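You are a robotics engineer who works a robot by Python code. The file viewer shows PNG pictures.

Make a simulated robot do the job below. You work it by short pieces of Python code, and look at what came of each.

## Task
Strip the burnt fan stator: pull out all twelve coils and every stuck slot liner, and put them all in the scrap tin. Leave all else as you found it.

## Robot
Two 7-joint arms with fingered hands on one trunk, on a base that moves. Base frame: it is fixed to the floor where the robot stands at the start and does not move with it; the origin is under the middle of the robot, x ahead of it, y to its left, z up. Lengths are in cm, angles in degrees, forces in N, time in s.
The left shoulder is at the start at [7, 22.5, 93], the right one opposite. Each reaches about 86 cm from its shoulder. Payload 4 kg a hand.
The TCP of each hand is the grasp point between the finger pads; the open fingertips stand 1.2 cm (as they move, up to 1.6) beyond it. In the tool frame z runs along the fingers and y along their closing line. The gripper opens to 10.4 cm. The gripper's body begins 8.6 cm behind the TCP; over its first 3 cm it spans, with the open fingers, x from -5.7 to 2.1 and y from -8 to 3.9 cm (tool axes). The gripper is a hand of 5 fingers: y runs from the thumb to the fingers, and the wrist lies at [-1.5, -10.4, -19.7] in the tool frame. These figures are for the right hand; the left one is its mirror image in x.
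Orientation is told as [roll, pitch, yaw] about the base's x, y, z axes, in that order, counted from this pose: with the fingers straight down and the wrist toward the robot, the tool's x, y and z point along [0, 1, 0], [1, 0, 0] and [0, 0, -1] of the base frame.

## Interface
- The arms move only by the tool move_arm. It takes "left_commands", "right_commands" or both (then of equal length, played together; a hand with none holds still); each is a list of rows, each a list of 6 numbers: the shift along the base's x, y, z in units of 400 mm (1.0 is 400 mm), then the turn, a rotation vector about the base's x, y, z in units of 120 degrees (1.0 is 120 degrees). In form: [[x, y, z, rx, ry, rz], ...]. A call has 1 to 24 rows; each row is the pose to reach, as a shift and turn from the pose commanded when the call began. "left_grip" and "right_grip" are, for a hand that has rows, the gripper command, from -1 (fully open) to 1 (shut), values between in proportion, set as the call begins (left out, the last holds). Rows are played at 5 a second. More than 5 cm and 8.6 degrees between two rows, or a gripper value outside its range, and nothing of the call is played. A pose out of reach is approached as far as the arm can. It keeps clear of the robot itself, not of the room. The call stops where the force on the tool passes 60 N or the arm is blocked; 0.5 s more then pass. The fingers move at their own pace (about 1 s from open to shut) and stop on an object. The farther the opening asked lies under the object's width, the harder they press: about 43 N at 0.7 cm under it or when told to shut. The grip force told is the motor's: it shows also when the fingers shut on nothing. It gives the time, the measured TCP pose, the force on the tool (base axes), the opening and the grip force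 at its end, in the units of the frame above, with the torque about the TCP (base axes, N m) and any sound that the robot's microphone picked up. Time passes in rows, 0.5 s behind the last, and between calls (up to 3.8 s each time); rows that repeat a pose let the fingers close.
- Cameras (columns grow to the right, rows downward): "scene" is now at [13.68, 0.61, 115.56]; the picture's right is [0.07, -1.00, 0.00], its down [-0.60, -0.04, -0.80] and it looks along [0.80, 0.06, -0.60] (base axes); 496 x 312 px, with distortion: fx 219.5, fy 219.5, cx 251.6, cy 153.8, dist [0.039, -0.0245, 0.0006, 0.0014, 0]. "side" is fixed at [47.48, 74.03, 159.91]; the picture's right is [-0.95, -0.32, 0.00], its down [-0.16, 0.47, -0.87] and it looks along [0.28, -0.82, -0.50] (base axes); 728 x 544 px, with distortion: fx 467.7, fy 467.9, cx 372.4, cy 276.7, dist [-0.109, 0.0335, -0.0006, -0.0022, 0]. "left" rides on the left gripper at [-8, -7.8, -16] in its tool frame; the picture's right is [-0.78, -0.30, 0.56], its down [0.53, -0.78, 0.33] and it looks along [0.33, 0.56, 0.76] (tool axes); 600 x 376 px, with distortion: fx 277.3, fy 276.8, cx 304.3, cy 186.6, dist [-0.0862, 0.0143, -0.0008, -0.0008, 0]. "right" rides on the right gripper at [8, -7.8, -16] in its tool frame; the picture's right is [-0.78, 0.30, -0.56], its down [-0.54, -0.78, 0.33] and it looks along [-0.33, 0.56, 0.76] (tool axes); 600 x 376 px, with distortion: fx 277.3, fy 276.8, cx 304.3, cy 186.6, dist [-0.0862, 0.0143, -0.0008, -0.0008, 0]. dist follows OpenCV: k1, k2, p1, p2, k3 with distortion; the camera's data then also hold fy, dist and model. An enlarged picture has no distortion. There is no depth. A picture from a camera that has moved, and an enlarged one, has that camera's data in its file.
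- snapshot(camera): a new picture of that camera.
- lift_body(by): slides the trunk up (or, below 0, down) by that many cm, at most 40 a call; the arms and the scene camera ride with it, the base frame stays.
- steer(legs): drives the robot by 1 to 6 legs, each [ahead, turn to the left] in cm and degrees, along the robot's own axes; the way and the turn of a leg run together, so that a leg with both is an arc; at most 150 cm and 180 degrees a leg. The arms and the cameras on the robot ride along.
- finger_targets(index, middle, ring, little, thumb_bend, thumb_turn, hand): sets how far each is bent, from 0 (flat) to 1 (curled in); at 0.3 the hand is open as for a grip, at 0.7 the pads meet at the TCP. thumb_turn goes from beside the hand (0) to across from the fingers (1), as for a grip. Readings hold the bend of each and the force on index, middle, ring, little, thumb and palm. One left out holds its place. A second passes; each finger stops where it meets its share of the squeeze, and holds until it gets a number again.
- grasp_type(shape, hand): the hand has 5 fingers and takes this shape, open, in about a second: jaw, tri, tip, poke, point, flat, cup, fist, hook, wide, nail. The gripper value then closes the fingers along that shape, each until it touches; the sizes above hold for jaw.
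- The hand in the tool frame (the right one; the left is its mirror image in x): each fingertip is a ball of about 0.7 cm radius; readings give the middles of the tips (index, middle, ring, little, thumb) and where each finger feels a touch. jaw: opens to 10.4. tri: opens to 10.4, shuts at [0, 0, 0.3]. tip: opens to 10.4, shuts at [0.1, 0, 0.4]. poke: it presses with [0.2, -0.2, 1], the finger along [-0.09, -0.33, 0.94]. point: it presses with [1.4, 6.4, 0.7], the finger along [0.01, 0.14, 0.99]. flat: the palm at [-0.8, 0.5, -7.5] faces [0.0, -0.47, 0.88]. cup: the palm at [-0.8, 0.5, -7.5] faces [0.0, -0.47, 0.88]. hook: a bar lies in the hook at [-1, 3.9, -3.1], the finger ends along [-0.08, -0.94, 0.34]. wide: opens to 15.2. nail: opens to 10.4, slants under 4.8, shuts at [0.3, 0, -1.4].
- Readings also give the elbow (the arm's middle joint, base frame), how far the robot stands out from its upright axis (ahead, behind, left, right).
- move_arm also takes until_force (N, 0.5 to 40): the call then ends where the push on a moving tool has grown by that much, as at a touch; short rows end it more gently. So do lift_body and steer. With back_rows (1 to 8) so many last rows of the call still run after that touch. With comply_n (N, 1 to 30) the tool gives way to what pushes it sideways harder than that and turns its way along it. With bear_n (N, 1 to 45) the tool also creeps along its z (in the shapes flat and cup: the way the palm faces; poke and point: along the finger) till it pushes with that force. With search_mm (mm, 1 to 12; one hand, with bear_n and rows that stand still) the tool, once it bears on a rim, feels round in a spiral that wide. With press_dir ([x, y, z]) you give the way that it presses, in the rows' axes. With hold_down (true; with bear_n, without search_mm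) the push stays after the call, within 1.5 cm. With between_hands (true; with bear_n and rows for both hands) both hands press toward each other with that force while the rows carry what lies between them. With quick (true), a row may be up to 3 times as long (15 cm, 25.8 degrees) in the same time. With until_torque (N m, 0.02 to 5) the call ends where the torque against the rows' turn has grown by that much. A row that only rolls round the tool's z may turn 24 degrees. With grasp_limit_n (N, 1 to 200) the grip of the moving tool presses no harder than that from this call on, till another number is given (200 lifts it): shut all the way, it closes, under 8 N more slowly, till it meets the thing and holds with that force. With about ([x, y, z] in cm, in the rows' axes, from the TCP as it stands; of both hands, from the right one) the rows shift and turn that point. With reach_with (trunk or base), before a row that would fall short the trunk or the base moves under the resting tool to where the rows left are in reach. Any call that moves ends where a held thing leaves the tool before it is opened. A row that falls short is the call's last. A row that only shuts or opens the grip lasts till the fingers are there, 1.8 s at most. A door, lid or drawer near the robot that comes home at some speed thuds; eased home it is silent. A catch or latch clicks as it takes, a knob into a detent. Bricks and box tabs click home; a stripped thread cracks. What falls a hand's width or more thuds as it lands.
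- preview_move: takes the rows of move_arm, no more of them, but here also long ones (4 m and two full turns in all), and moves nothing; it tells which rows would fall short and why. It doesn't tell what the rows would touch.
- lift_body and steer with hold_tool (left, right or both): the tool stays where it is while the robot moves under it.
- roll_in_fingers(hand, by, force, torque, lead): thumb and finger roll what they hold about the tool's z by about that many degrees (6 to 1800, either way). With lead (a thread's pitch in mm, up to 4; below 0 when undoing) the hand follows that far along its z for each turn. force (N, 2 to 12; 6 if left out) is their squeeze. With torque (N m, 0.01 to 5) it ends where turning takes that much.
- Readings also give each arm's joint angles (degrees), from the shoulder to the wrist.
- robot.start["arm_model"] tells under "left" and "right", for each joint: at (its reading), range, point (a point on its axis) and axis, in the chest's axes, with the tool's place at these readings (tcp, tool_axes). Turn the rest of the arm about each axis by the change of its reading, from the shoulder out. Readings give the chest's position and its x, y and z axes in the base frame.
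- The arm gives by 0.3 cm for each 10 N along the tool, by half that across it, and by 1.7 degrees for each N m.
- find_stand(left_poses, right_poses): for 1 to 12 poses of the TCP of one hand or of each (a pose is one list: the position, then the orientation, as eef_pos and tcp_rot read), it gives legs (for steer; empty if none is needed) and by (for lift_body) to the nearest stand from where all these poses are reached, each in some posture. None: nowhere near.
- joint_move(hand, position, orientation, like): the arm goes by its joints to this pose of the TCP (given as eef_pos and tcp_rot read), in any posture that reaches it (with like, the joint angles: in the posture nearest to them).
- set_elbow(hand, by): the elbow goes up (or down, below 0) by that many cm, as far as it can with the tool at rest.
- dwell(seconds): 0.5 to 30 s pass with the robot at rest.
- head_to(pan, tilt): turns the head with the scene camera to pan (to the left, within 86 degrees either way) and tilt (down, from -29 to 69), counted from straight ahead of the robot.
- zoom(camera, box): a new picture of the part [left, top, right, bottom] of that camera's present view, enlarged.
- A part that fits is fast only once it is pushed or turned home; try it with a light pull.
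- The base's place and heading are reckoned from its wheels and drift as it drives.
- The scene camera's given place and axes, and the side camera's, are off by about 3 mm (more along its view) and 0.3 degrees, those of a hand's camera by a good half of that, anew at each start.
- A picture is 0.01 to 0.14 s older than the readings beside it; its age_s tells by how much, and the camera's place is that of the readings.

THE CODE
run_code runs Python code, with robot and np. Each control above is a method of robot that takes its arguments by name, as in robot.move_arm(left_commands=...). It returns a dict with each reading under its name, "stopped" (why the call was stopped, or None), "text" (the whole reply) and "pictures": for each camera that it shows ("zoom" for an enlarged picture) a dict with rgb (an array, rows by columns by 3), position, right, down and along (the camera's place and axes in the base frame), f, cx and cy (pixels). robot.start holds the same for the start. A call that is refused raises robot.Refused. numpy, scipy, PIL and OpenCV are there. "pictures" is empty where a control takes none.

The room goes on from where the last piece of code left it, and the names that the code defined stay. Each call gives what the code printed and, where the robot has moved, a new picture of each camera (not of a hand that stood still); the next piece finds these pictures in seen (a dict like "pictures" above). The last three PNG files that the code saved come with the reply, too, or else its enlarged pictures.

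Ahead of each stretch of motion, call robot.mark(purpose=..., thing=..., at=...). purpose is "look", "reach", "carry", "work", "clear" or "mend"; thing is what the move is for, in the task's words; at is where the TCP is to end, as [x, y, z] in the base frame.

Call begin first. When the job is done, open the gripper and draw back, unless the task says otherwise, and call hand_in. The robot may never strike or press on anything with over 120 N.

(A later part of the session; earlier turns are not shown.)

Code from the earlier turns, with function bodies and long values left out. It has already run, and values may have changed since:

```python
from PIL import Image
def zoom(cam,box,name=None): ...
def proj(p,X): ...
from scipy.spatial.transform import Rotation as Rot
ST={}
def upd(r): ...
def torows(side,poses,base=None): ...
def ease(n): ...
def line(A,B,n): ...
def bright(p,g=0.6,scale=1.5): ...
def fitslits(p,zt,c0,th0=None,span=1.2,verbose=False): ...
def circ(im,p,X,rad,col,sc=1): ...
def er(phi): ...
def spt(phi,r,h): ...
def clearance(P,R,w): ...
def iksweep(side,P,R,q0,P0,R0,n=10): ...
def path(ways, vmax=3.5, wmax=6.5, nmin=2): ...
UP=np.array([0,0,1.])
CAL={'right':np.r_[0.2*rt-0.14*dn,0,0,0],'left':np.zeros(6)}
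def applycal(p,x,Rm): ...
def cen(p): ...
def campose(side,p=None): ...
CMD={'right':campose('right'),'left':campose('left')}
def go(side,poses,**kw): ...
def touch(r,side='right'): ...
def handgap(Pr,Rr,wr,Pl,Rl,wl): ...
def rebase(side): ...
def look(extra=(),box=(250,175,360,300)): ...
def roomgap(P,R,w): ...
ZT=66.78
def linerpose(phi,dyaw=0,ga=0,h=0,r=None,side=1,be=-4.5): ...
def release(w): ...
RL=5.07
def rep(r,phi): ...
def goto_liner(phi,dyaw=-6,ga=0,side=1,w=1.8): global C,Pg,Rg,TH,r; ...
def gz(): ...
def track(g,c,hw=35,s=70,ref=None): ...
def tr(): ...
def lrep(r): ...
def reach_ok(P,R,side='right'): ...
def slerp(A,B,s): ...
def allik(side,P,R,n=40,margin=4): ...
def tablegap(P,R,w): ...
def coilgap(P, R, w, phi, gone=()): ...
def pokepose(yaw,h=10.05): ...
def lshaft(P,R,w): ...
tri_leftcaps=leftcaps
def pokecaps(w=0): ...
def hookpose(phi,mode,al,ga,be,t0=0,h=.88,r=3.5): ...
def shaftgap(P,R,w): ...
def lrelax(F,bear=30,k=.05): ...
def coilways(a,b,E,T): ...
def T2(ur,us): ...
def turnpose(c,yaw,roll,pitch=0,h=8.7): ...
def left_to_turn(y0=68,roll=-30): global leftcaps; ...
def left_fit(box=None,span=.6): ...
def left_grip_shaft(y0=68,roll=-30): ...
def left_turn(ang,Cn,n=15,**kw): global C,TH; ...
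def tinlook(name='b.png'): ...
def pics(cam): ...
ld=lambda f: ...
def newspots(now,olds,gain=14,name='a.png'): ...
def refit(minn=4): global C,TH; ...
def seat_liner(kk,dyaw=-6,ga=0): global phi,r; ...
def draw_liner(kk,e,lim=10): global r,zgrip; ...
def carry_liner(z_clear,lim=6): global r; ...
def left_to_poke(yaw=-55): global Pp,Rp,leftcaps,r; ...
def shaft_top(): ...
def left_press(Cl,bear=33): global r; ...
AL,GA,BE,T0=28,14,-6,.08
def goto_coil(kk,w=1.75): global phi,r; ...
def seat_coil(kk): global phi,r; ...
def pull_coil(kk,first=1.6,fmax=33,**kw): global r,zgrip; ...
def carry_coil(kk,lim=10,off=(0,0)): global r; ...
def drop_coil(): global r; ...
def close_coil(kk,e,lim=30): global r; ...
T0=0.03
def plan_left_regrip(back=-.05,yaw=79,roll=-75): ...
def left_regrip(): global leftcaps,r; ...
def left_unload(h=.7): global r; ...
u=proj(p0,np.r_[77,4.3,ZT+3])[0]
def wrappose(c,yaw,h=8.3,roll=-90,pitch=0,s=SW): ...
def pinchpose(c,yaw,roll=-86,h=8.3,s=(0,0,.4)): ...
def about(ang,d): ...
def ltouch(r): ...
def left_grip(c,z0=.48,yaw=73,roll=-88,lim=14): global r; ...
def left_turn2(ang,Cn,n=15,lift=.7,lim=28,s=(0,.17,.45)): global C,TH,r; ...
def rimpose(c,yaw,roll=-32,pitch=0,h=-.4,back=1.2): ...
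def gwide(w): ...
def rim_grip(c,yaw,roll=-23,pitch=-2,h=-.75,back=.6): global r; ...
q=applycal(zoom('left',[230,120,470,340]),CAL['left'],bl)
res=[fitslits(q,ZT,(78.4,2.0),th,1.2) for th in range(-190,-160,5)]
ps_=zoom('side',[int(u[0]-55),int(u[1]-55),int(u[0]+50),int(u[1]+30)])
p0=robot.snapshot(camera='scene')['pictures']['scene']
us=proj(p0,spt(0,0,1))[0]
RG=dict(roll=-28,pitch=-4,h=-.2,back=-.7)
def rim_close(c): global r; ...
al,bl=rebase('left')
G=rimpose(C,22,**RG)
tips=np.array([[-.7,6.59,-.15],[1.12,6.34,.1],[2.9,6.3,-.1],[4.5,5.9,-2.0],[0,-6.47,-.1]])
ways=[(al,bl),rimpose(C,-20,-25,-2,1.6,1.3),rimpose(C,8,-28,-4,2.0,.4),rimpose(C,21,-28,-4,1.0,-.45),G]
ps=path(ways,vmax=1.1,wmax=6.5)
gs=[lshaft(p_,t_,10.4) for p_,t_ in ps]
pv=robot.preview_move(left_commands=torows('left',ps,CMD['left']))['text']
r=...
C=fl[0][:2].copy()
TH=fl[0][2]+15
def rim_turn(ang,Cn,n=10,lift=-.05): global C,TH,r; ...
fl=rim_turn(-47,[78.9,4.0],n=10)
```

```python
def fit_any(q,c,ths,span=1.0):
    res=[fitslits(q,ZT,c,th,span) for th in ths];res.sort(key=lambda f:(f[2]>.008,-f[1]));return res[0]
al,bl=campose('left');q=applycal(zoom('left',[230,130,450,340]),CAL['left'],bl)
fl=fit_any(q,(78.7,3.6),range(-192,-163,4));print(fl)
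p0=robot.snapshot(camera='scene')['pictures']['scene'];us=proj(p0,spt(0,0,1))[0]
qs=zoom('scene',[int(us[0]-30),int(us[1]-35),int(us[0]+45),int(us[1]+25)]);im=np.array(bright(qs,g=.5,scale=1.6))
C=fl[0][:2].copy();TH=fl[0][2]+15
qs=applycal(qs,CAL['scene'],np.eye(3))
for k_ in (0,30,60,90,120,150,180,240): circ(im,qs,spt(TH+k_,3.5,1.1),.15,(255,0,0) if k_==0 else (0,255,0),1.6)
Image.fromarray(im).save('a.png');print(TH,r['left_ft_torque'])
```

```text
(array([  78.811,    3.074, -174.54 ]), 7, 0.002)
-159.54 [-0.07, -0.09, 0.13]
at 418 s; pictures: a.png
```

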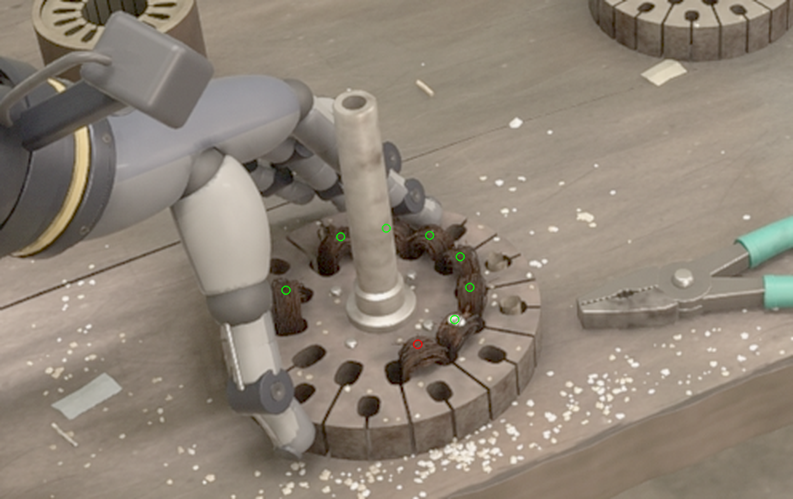

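```python
leftcaps=pokecaps;Pp,Rp=pokepose(-55)
for ph in (246.5,260.5,276.5,290.5):
    Pg,Rg=linerpose(ph,-6,ga=0,be=-3)
    print(ph,[round(float(handgap(Pg+UP*h,Rg,1.8,Pp,Rp,1)),1) for h in (0,1.5,3,4.2)],round(float(clearance(Pg,Rg,1.8)[0]),1))
a,b=rebase('right')
for ph in (250,246,230,216,200,186,180):
    P_,R_,yw=hookpose(ph,'i',AL,GA,BE,T0);print(ph,yw,[round(float(handgap(P_+UP*h,R_,1.8,Pp,Rp,1)),1) for h in (0,1.5,3)],round(float(clearance(P_,R_,.5)[0]),1),robot.preview_move(right_commands=torows('right',line((a,b),(P_,R_),12),CMD['right']))['text'][:60])
```

```text
246.5 [-0.7, -1.0, -0.8, -1.4] 2.4
260.5 [0.4, 0.3, 0.6, 0.6] 2.4
276.5 [2.1, 2.0, 2.0, 1.9] 2.4
290.5 [2.3, 2.1, 2.0, 1.8] 2.4
250 42 [1.6, 0.8, 0.5] 0.0 every row is in reach
right fingertips at the last pose, as 
246 38 [1.6, 0.8, 0.5] 0.0 every row is in reach
right fingertips at the last pose, as 
230 22 [1.7, 0.8, 0.6] 0.0 every row is in reach
right fingertips at the last pose, as 
216 8 [1.7, 0.9, 0.7] 0.0 every row is in reach
right fingertips at the last pose, as 
200 -8 [1.8, 1.0, 0.8] 0.0 every row is in reach
right fingertips at the last pose, as 
186 -22 [1.9, 1.1, 0.8] 0.0 every row is in reach
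right fingertips at the last pose, as 
180 -28 [1.9, 1.1, 0.9] 0.0 every row is in reach
right fingertips at the last pose, as
at 418 s; pictures: scene, side
```

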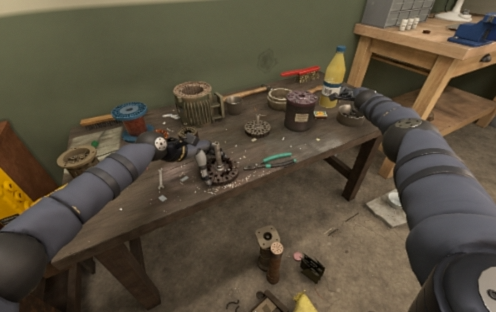

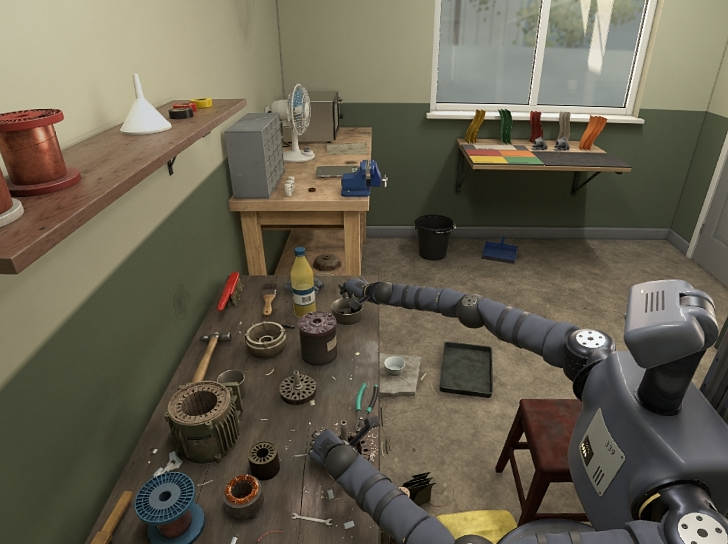

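```python
al,bl=rebase('left');Pp,Rp=pokepose(-55);leftcaps=tri_leftcaps
zb=-bl[:,2]*[1,1,0];zb/=np.linalg.norm(zb)
ways=[(al,bl),(al+UP*1.2+zb*.6,bl),(al+UP*6+zb*2.6,slerp(bl,Rp,.2)),(Pp+zb*2.0+UP*1.2,slerp(bl,Rp,.75)),(Pp+UP*2.2,Rp)]
ps=[(al,bl)]+path(ways,vmax=2.0,wmax=7);gs=[lshaft(p_,t_,10.4) for p_,t_ in ps];print(len(ps),gs)
pv=robot.preview_move(left_commands=torows('left',ps,CMD['left']))['text'];print(pv[:100])
if pv.startswith('every') and min(gs)>.6:
    robot.mark(purpose='reach',thing='stator',at=list(Pp))
    r=go('left',ps,grip=gwide(13.6));lrep(r)
    r=upd(robot.grasp_type(shape='poke',hand='left'));leftcaps=pokecaps;lrep(r);print(r['left_joint angles'],r['left_elbow'])
    fl=shaft_top()
```

```text
9 [2.11, 2.58, 3.26, 4.13, 3.83, 4.1, 5.3, 5.95, 5.35]
every row is in reach
left fingertips at the last pose, as now bent (base frame): [[80.8, -1.4, 81.1
421.7 [78.41, 3.1, 79.77] [78.43  3.11 79.76] [-0.5, 0.2, -0.2] [0.0, 0.0, 0.1, 0.0, 0.1, 0.1] 0.0 [[-0.61, 7.52, -0.74], [1.1, 7.59, -0.66], [0.15, -7.43, -0.82]]
423.3 [78.44, 3.17, 79.76] [78.61  3.2  79.72] [0.3, 0.2, -0.3] [0.0, 0.0, 0.0, 0.0, 0.1, 0.1] 0.1 [[-0.1, 0.74, 0.55], [0.93, -0.43, -4.25], [-1.11, 0.09, -3.86]]
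[83.7, 1.1, -73.4, 55.6, 102.0, -49.9, -26.2] [45.6, 34.0, 90.19]
(array([  78.997,    3.172, -174.556]), 11, 0.003)
at 423 s; pictures: scene, left, side, a.png
```

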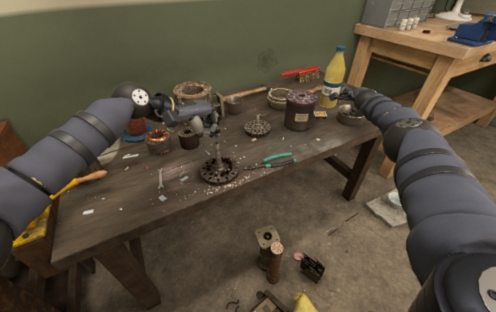

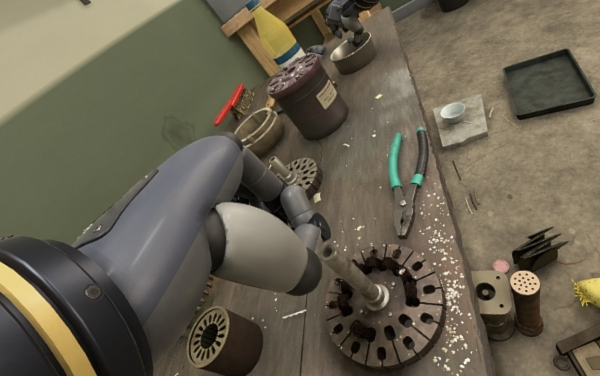

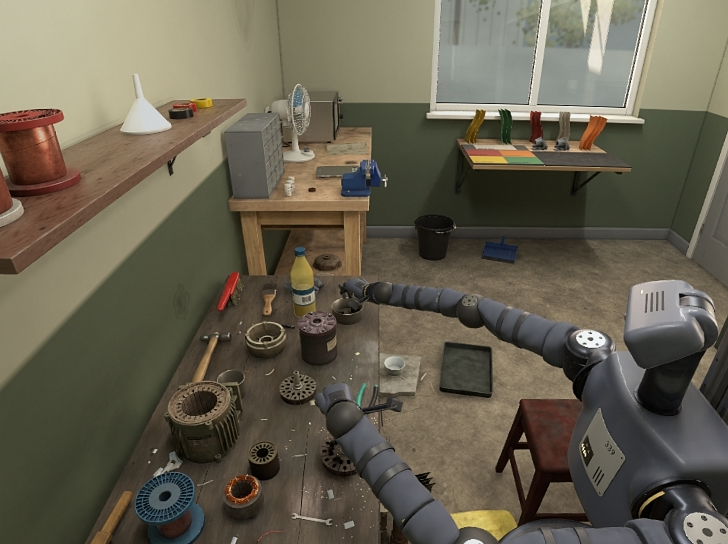

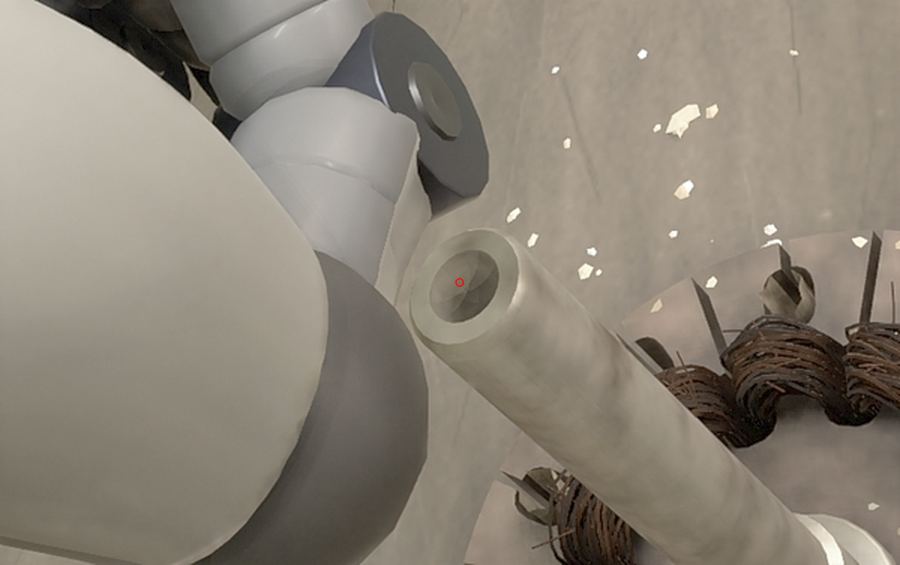

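```python
C=fl[0][:2].copy();TH=fl[0][2]+15;Pp,Rp=pokepose(-55);cur=campose('left');leftcaps=pokecaps
for dy in (-6,0,4):
    Pg,Rg=linerpose(TH+420,dy,ga=0,be=-3)
    print(dy,[[round(float(handgap(Pg+UP*h,Rg,1.8,*L_,1)),1) for h in (0,1.5,3,4.2)] for L_ in ((Pp,Rp),cur)])
a,b=rebase('right')
for ph in (260.5,270):
    P_,R_,yw=hookpose(ph,'i',AL,GA,BE,T0);print(ph,yw,[round(float(handgap(P_+UP*h,R_,1.8,Pp,Rp,1)),1) for h in (0,1.5,3)],roomgap(P_,R_,1.8),robot.preview_move(right_commands=torows('right',line((a,b),(P_,R_),12),CMD['right']))['text'][:160])
    qq,e_,pts=iksweep('right',P_,R_,ST['right_joint angles'],a,b);print(qq.round(0),pts[3].round(0),pts[5].round(0))
```

```text
-6 [[0.4, 0.3, 0.6, 0.6], [0.6, 0.1, -0.1, 0.0]]
0 [[1.5, 1.4, 1.7, 1.7], [1.5, 1.2, 1.0, 1.1]]
4 [[2.2, 2.1, 2.1, 2.0], [2.2, 1.9, 1.7, 1.8]]
260.5 52.5 [1.6, 0.7, 0.5] {'motor': np.float64(19.877864584987616), 'bottle': np.float64(45.395283899874855), 'st2': np.float64(12.123935351353946), 'tin': np.float64(39.363962148873014), 'table': np.float64(0.5856374608674031)} right hand would fall short: row 9, 10, 11, 12 (row 9: joint 7 at its end (1 is at the shoulder); short by 1.2 cm and 3.0 degrees; another posture of the arm re
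[  85.   55.  -99.   93.  -90.   33. -170.] [ 55. -36.  91.] [ 73. -12.  84.]
270 62 [1.6, 0.7, 0.5] {'motor': np.float64(17.501516732558763), 'bottle': np.float64(43.2001101994467), 'st2': np.float64(11.648494018584419), 'tin': np.float64(37.83766268218187), 'table': np.float64(0.5856374608674031)} right hand would fall short: row 8, 9, 10, 11, 12 (row 8: joint 7 at its end (1 is at the shoulder); short by 4.9 cm and 10.0 degrees; another posture of the ar
[ 101.   55. -120.   95.  -87.   27. -170.] [ 52. -39.  96.] [ 73. -18.  87.]
at 423 s; pictures: scene, side
```

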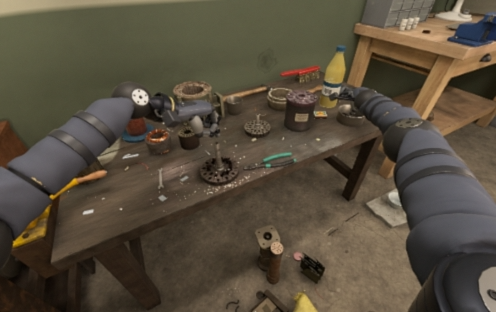

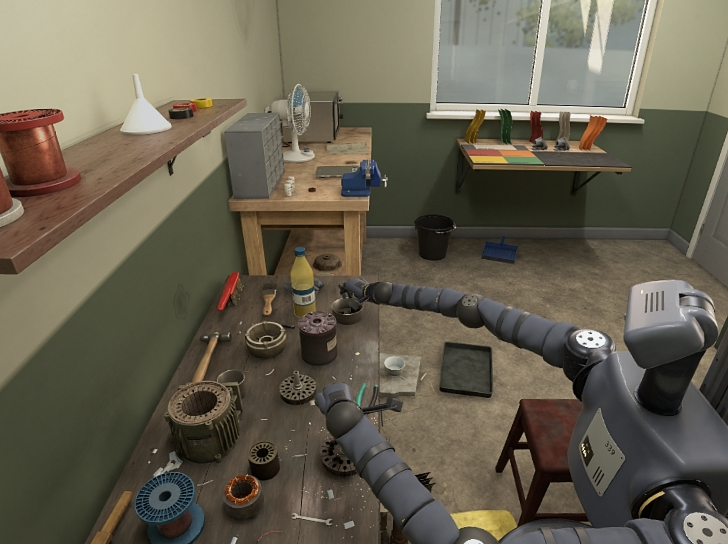

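```python
left_press(fl[0][:2]+[-.02,-.05]);print(r['left_fingertips'][0],campose('left')[0],r['left_tcp_rot'])
kk=60;rebase('right');CMD['left']=campose('left');phi=TH+kk+360
ok=goto_liner(phi,dyaw=0);print(ok)
```

```text
tip err [ 0.07 -0.04 -0.05]
426.0 [78.8, 3.43, 77.71] [78.98  3.53 77.49] ['left_mean force: [-0.41, 2.86, 22.53]'] [32.1, 0.1, 0.0, 0.1, 0.1, 0.0] 0.1 [[-0.18, 0.02, 0.32], [0.94, -0.44, -4.75], [-0.62, -0.28, -4.11]]
[-1.8, 3.9, 31.7] ['left_touch: [[-0.18, 0.36, 0.98], -, -, -, -]']
tip-C [-0.09177131  0.18219475]
[-0.18, 0.02, 0.32] [78.98293566  3.52510755 77.49277413] [-5.3, -20.2, -54.3]
17 {'motor': 4.8, 'bottle': 8.6, 'st2': 11.0, 'tin': 1.0, 'table': 1.4, 'shaft': 2.4, 'left': 1.3} 
t 430.9 stopped None
  right [78.01, -2.41, 66.9] [-0.1, -2.9, -9.6] F [-0.6, 0.6, 0.2] w 1.87 gf 0.2 ff [0.0, 0.0, 0.1, 0.0, 0.0, 0.1]
(array([  78.923,    3.028, -174.563]), 10, 0.004)
[[5.18, 1.59, 1.54], [5.08, -1.74, 1.5]]
True
at 431 s; pictures: scene, right, left, side, a.png
```

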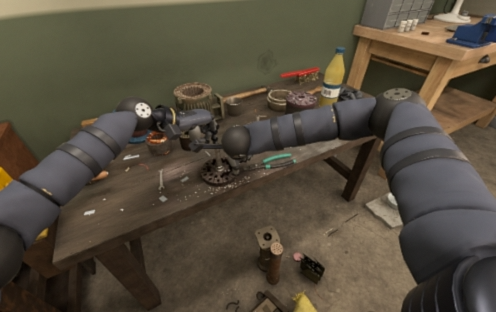

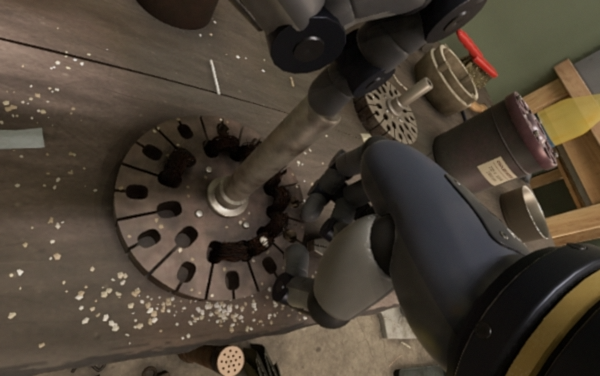

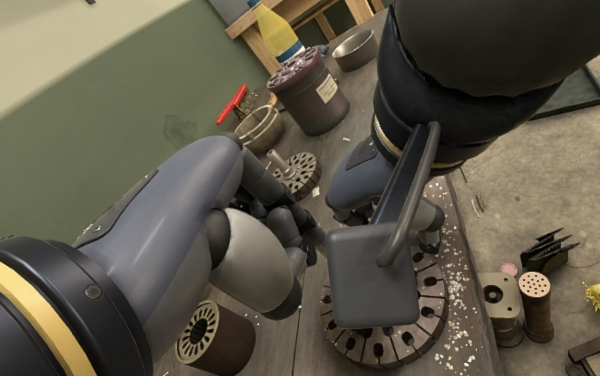

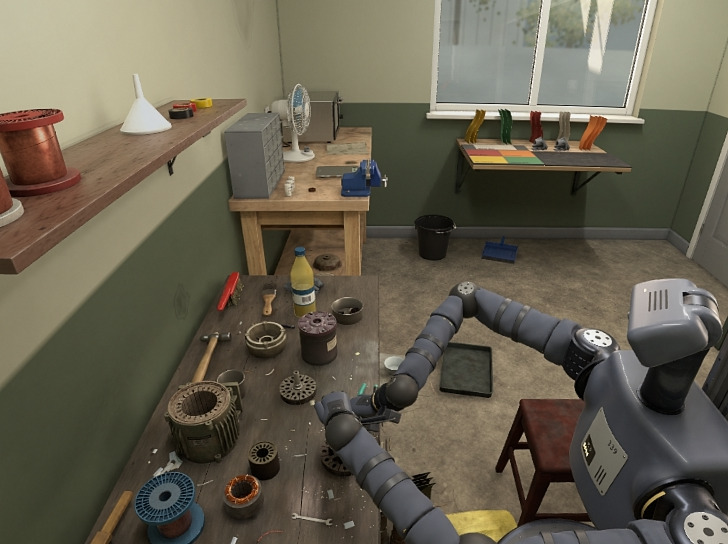

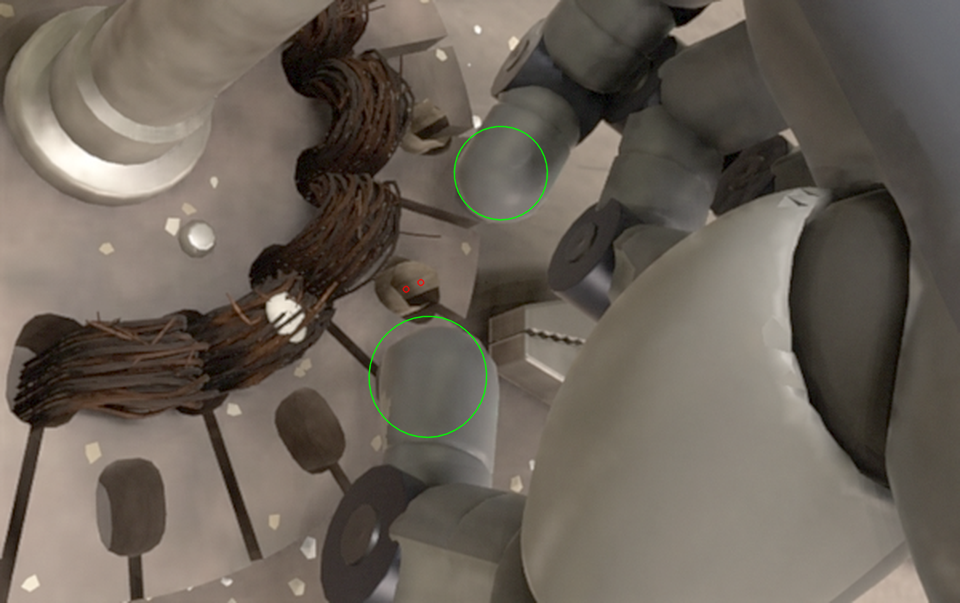

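```python
e=seat_liner(kk,dyaw=0)
```

```text
(array([  79.015,    2.988, -174.601]), 10, 0.005)
t 432.1 tcp [77.97, -2.32, 66.14] F(r,t,z) [-0.8, -1.8, 3.7] w 1.84 gf 0.0 ff [0.1, 3.7] tips [[5.11, 1.53, 0.72], [5.18, -1.74, 0.71]] touch [[5.4, -1.85, 0.09]] [] 
err [-0.07  0.18]
at 432 s; pictures: scene, right, side, a.png
```

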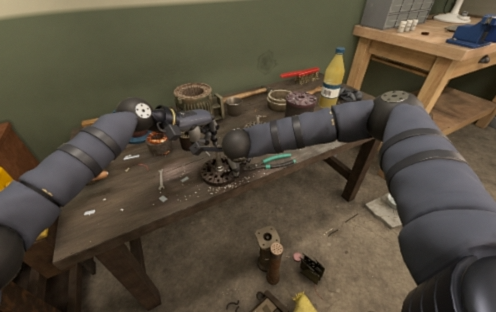

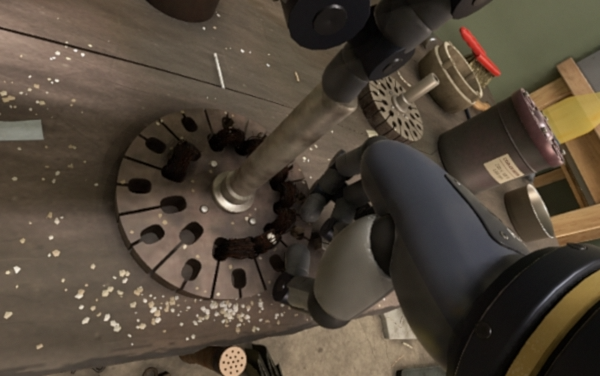

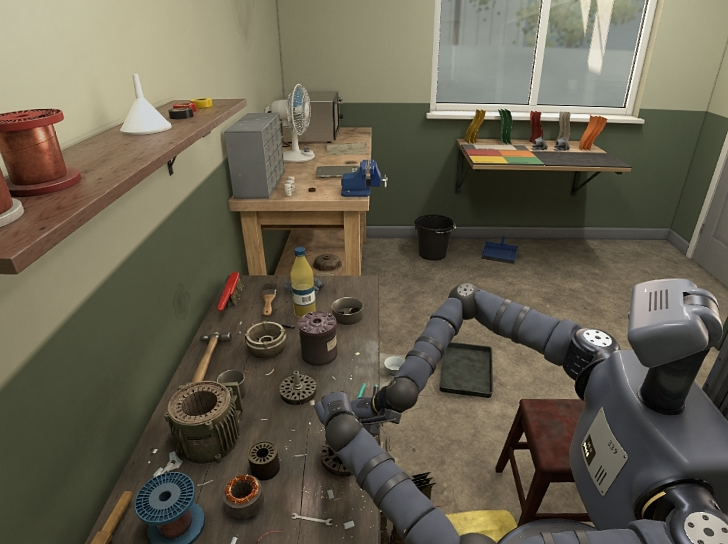

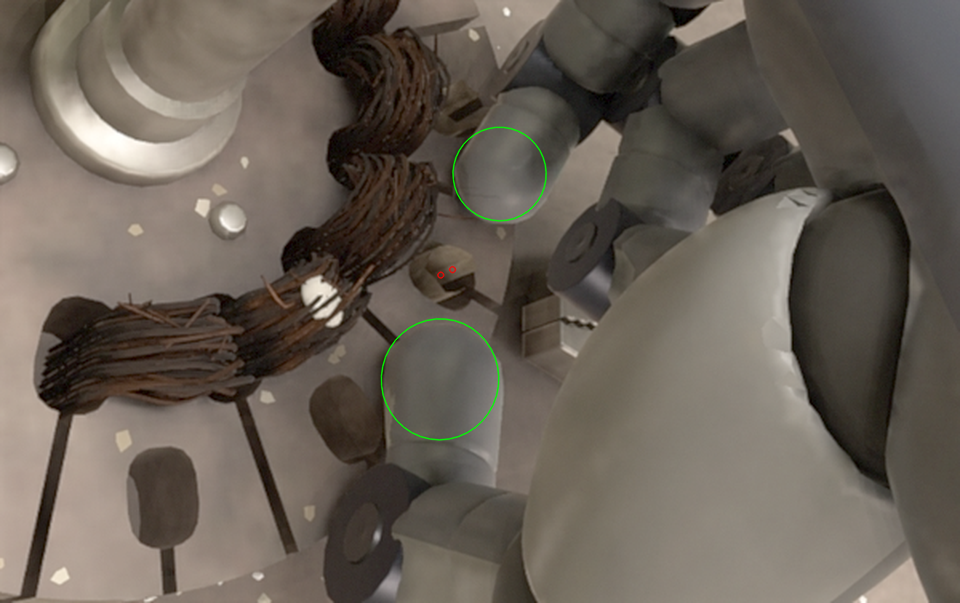

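```python
ok=draw_liner(kk,e*[.85,1]);print(ok);look([spt(phi,RL,0)])
```

```text
t 433.4 tcp [77.94, -2.32, 66.12] F(r,t,z) [-0.0, 0.7, 2.6] w 0.41 gf 5.0 ff [2.4, 2.5] tips [[5.05, 0.85, 0.77], [5.23, -0.84, 0.85]] touch [[4.99, 0.47, 0.28], [5.18, -0.56, 0.3]] [] 
t 436.5 tcp [77.98, -2.49, 66.81] F(r,t,z) [0.4, -0.1, -1.2] w 0.11 gf 4.7 ff [3.3, 3.1] tips [[5.01, 0.79, 1.32], [5.14, -0.84, 1.36]] touch [[4.85, 0.25, 0.79], [4.77, -0.33, 0.67]] ['heard: pop'] 
[[0.35, 0.85, -1.32], [0.22, -0.77, -1.45]] ['right_touch: [[0.51, 0.29, -0.82], -, -, -, [0.59, -0.3, -0.73]]', 'heard: pop']
True
at 436 s; pictures: scene, right, side, a.png
```

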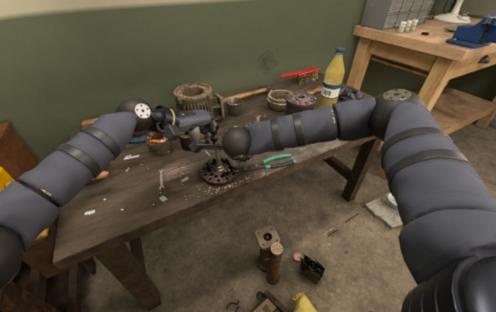

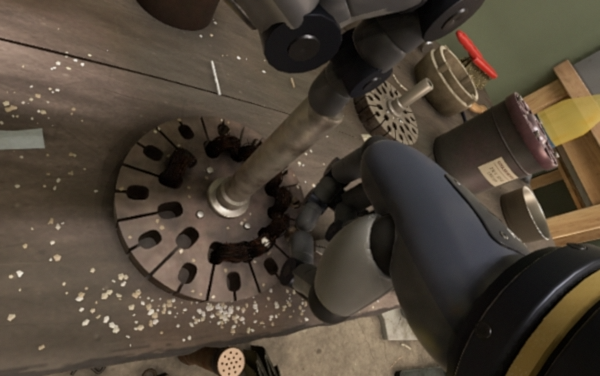

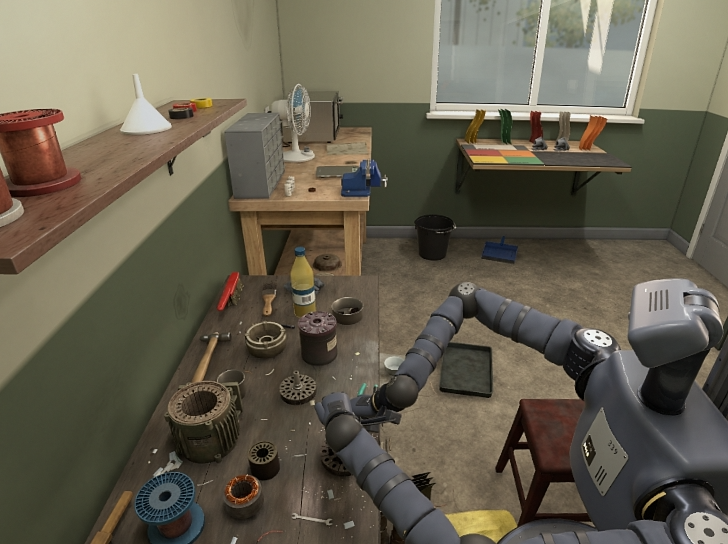

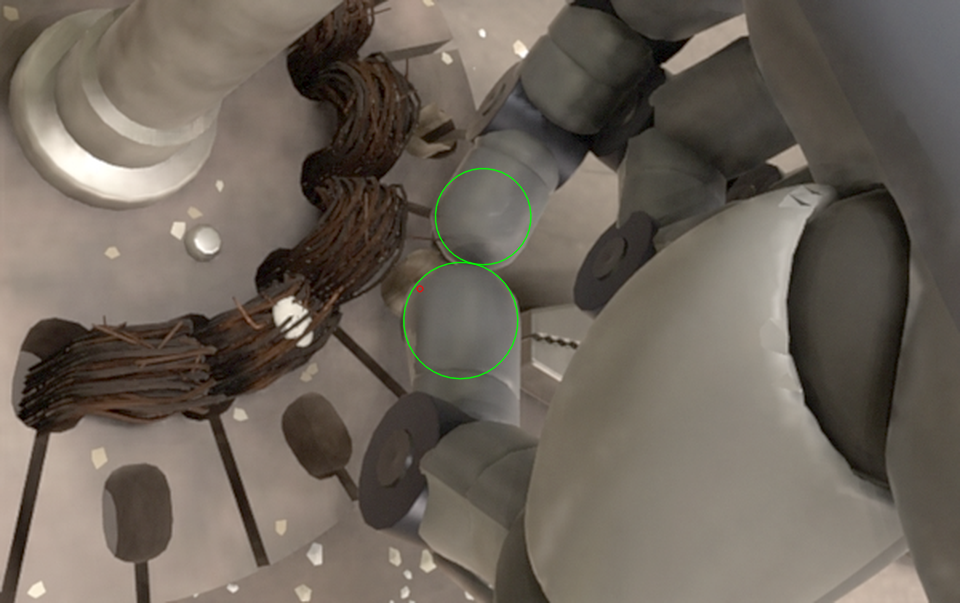

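```python
p0=robot.snapshot(camera='scene')['pictures']['scene'];us=proj(p0,spt(phi,RL,.6))[0]
bright(zoom('scene',[int(us[0]-12),int(us[1]-10),int(us[0]+12),int(us[1]+8)]),g=.5,scale=1.6).save('a.png')
p0=robot.snapshot(camera='right')['pictures']['right'];ur=proj(p0,spt(phi,RL,.6))[0]
bright(zoom('right',[int(ur[0]-26),int(ur[1]-22),int(ur[0]+26),int(ur[1]+18)]),g=.5,scale=1.5).save('b.png')
p0=robot.snapshot(camera='left')['pictures']['left'];ul=proj(p0,spt(phi,RL,.6))[0]
bright(zoom('left',[int(ul[0]-26),int(ul[1]-22),int(ul[0]+26),int(ul[1]+18)]),g=.5,scale=1.5).save('c.png')
```

```text
at 436 s; pictures: a.png, b.png, c.png
```

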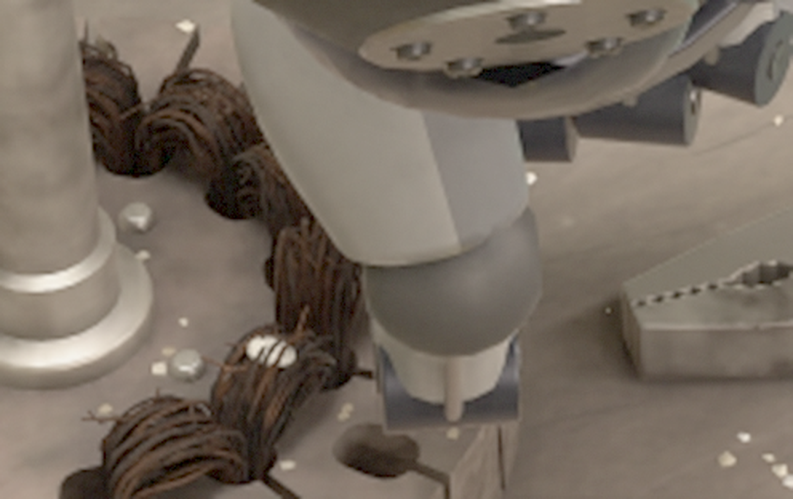

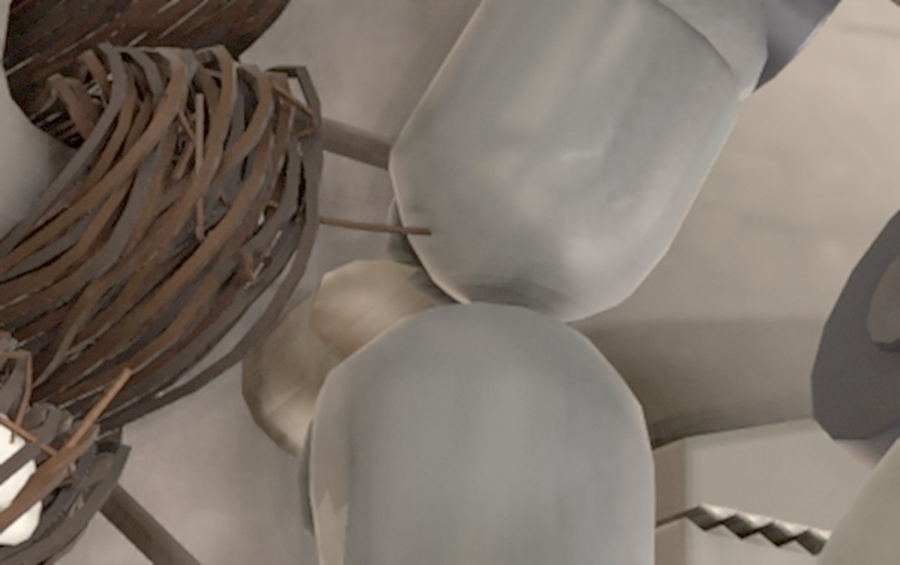

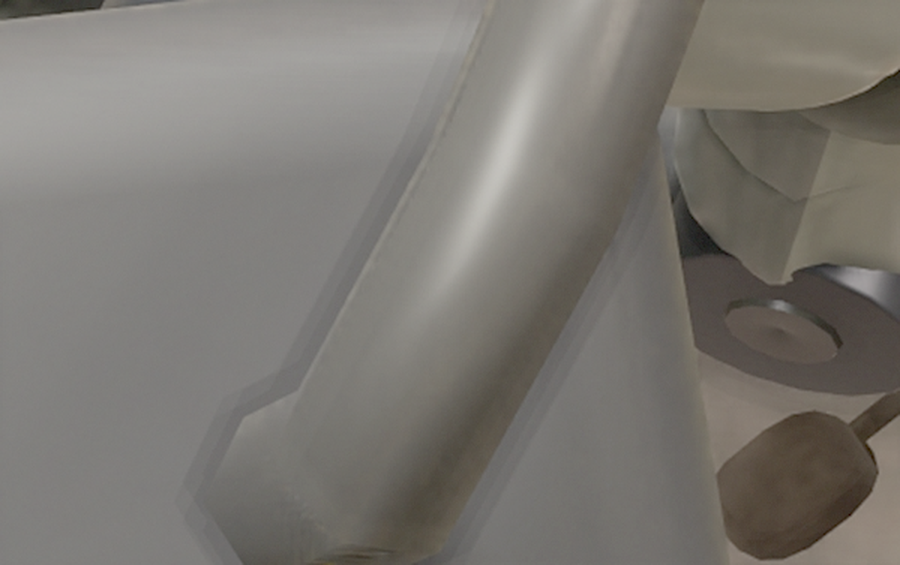

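```python
a,b=CMD['right'];d=-er(phi)*.24
r=go('right',[(a+d*.5+UP*.03,b),(a+d+UP*.06,b)]);rep(r,phi);print(r['right_fingertips'][::4],touch(r))
p0=robot.snapshot(camera='right')['pictures']['right'];ur=proj(p0,spt(phi,RL,.6))[0]
bright(zoom('right',[int(ur[0]-26),int(ur[1]-22),int(ur[0]+26),int(ur[1]+18)]),g=.5,scale=1.0).save('b.png')
```

```text
t 437.4 tcp [78.08, -2.34, 66.67] F(r,t,z) [3.0, -0.1, 1.5] w 0.14 gf 8.2 ff [4.6, 4.7] tips [[4.93, 0.9, 1.27], [5.08, -0.82, 1.35]] touch [[4.78, 0.51, 0.64], [4.89, -0.21, 0.71]] [] 
[[0.35, 0.85, -1.32], [0.2, -0.86, -1.49]] ['right_touch: [[0.5, 0.43, -0.71], -, -, -, [0.39, -0.29, -0.82]]']
at 437 s; pictures: scene, side, b.png
```

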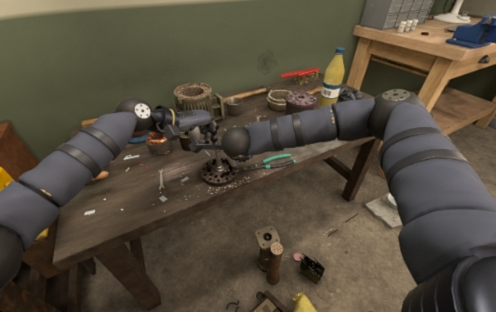

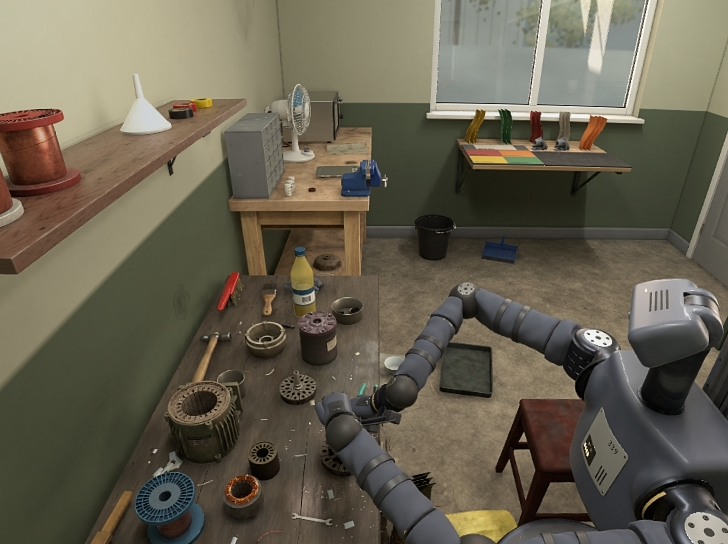

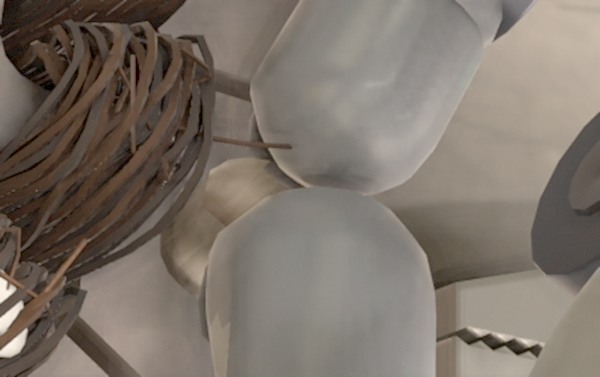

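```python
a,b=CMD['right'];d=er(phi)*.17;top=zgrip+2.7-a[2]
r=go('right',[(a+d*min(1,s*4)+UP*top*s,b) for s in (.12,.3,.52,.76,1)],grip=1,grasp_limit_n=6);rep(r,phi);print(r['right_fingertips'][::4],touch(r))
p0=robot.snapshot(camera='right')['pictures']['right'];ur=proj(p0,spt(phi,RL,2))[0]
bright(zoom('right',[int(ur[0]-36),int(ur[1]-26),int(ur[0]+30),int(ur[1]+22)]),g=.5,scale=1.2).save('b.png')
```

```text
t 438.9 tcp [77.94, -2.42, 68.55] F(r,t,z) [0.3, 0.4, 0.5] w 0.14 gf 3.0 ff [2.0, 1.9] tips [[4.79, 0.7, 3.22], [4.96, -0.83, 3.23]] touch [[4.67, 0.38, 2.59], [4.78, -0.28, 2.5]] [] 
[[0.45, 0.77, -1.42], [0.28, -0.76, -1.52]] ['right_touch: [[0.57, 0.42, -0.81], -, -, -, [0.46, -0.25, -0.76]]']
at 439 s; pictures: scene, right, side, b.png
```

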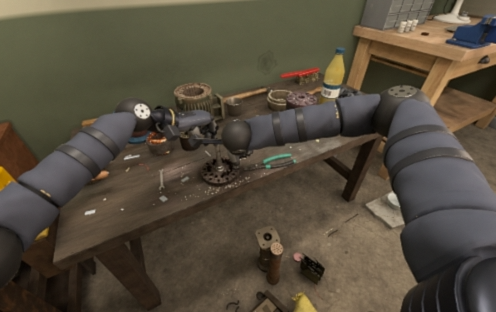

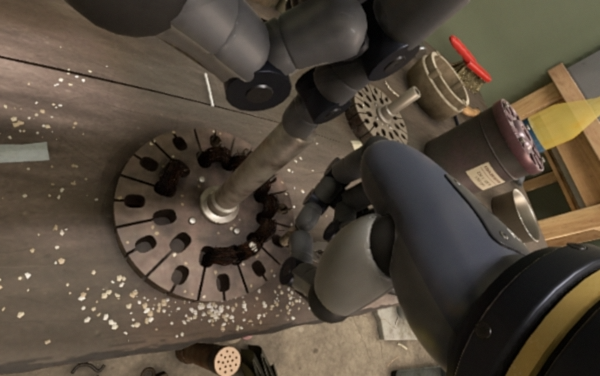

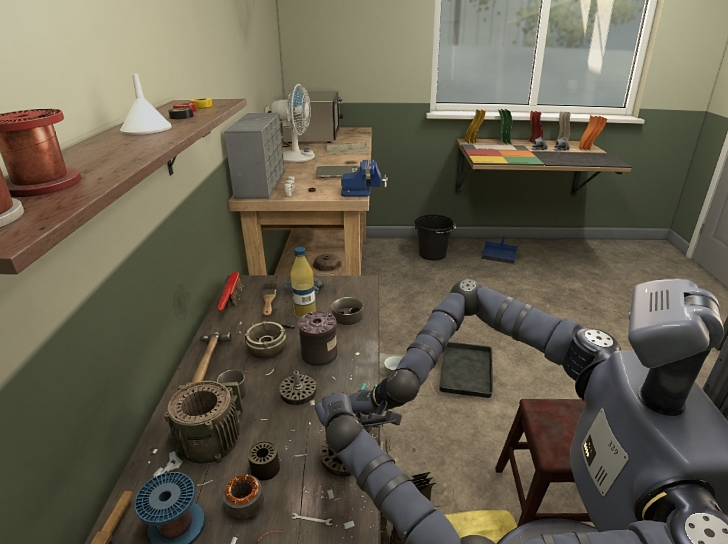

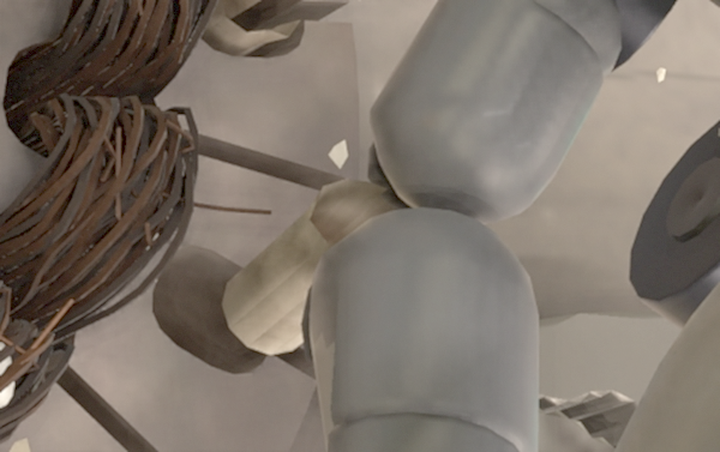

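```python
CMD['left']=campose('left')
ok=carry_liner(CMD['right'][0][2]+.6);print(ok)
if ok:
    r=release(1.8);tinlook('a.png');bright(zoom('side',[326,284,368,326]),g=.6,scale=1.1).save('b.png')
```

```text
19 {'motor': 3.2, 'bottle': 8.9, 'st2': 8.6, 'tin': 1.2, 'table': 3.5, 'shaft': 2.8, 'left': 1.8}
t 443.9 stopped None
  right [99.69, -54.55, 70.91] [0.0, -29.8, -31.6] F [0.0, -0.2, -0.1] w 0.06 gf 2.8 ff [2.1, 0.0, 0.0, 0.0, 2.0, 0.0]
['right_touch: [[0.53, 0.45, -0.7], -, -, -, [0.61, -0.26, -0.74]]']
True
t 445.4 stopped None
  right [99.68, -54.56, 70.93] [0.0, -30.0, -31.7] F [0.3, -1.0, -0.1] w 1.79 gf 0.0 ff [0.0, 0.1, 0.0, 0.0, 0.0, 0.0]
['left_mean force: [-6.59, 7.34, 32.17]', 'right_mean force: [0.12, 0.01, -0.05]']
at 445 s; pictures: scene, right, side, a.png, b.png
```

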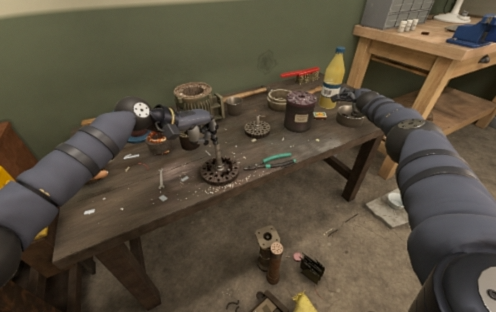

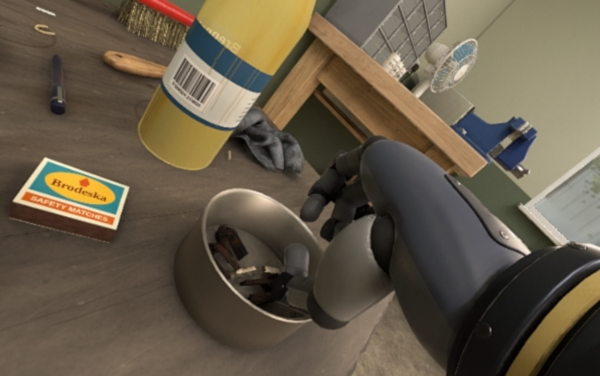

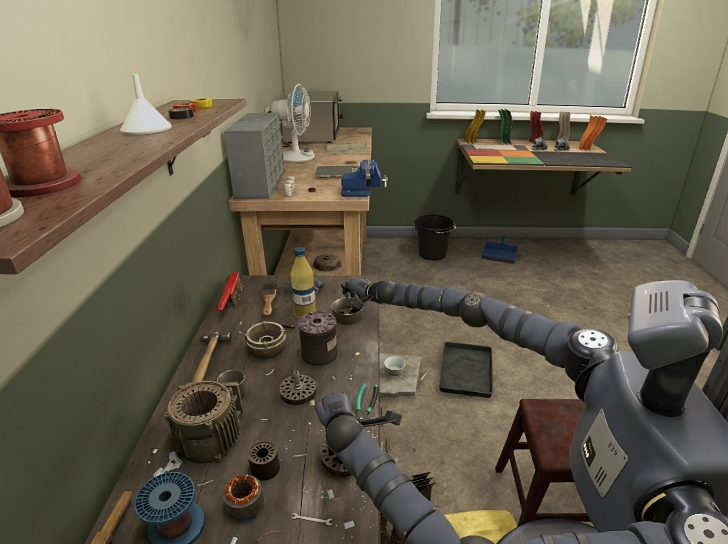

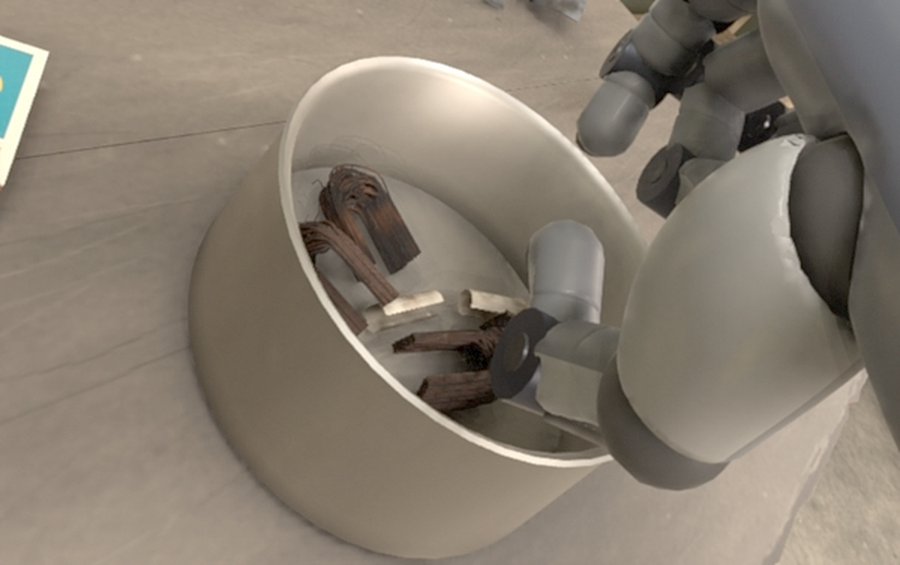

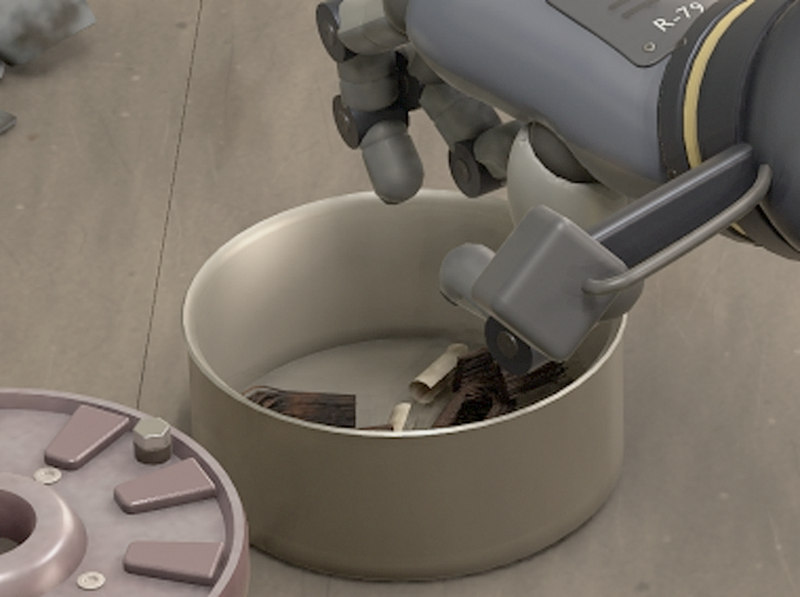

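```python
print(r['left_fingertips'][0],campose('left')[0],r['left_tcp_rot'],touch(r,'left'))
al,bl=campose('left');print('tip-C',(al+bl@np.array(r['left_fingertips'][0]))-np.r_[C,ZT+10.05])
r=lrelax([-6.6,7.3,0],bear=33,k=.04);print(r['left_fingertips'][0],touch(r,'left'))
al,bl=campose('left');print('tip-C',(al+bl@np.array(r['left_fingertips'][0]))-np.r_[C,ZT+10.05])
kk=90;rebase('right');CMD['left']=campose('left');phi=TH+kk+360
ok=goto_liner(phi,dyaw=-6);print(ok)
if ok: e=seat_liner(kk,dyaw=-6);print(r['left_wrist_force'])
```

```text
[-0.15, 0.12, 0.35] [78.7244996   3.78568138 77.38974198] [-5.3, -20.2, -54.4] ['left_mean force: [-6.59, 7.34, 32.17]', 'left_touch: [[-0.24, 0.46, 1.03], -, -, -, -]', 'right_mean force: [0.12, 0.01, -0.05]']
tip-C [-0.30648476  0.50651639  0.28703802]
446.4 [78.34, 3.95, 77.44] [78.61  3.83 77.52] [-5.1, 5.9, 31.6] [32.3, 0.0, 0.0, 0.0, 0.0, 0.0] 0.0 [[-0.29, 0.38, 0.41], [0.94, -0.44, -4.75], [-0.61, -0.37, -4.13]]
[-5.1, 5.9, 31.6]
[-0.29, 0.38, 0.41] ['left_touch: [[-0.11, 0.74, 0.96], -, -, -, -]']
tip-C [-0.3856988   0.25462178  0.45861479]
17 {'motor': 5.2, 'bottle': 9.3, 'st2': 8.1, 'tin': 0.8, 'table': 1.4, 'shaft': 2.4, 'left': 2.8} 
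t 450.9 stopped None
  right [80.89, -2.01, 66.83] [-0.2, -2.9, 13.8] F [0.0, 0.5, 0.8] w 1.79 gf 0.1 ff [0.1, 0.0, 0.0, 0.0, 0.1, 0.0]
(array([  78.857,    3.078, -174.606]), 11, 0.005)
[[5.08, 1.65, 1.49], [4.75, -1.64, 1.5]]
True
(array([  78.711,    3.115, -174.523]), 11, 0.002)
t 452.2 tcp [80.72, -2.16, 66.17] F(r,t,z) [0.7, -1.0, 4.5] w 1.77 gf 0.1 ff [1.0, 3.4] tips [[5.33, 1.66, 0.67], [5.08, -1.48, 0.79]] touch [[5.03, 1.36, -0.06], [5.33, -1.67, -0.02]] [] 
err [-0.13 -0.01]
[-4.0, 4.3, 32.7]
at 452 s; pictures: scene, right, side, a.png
```

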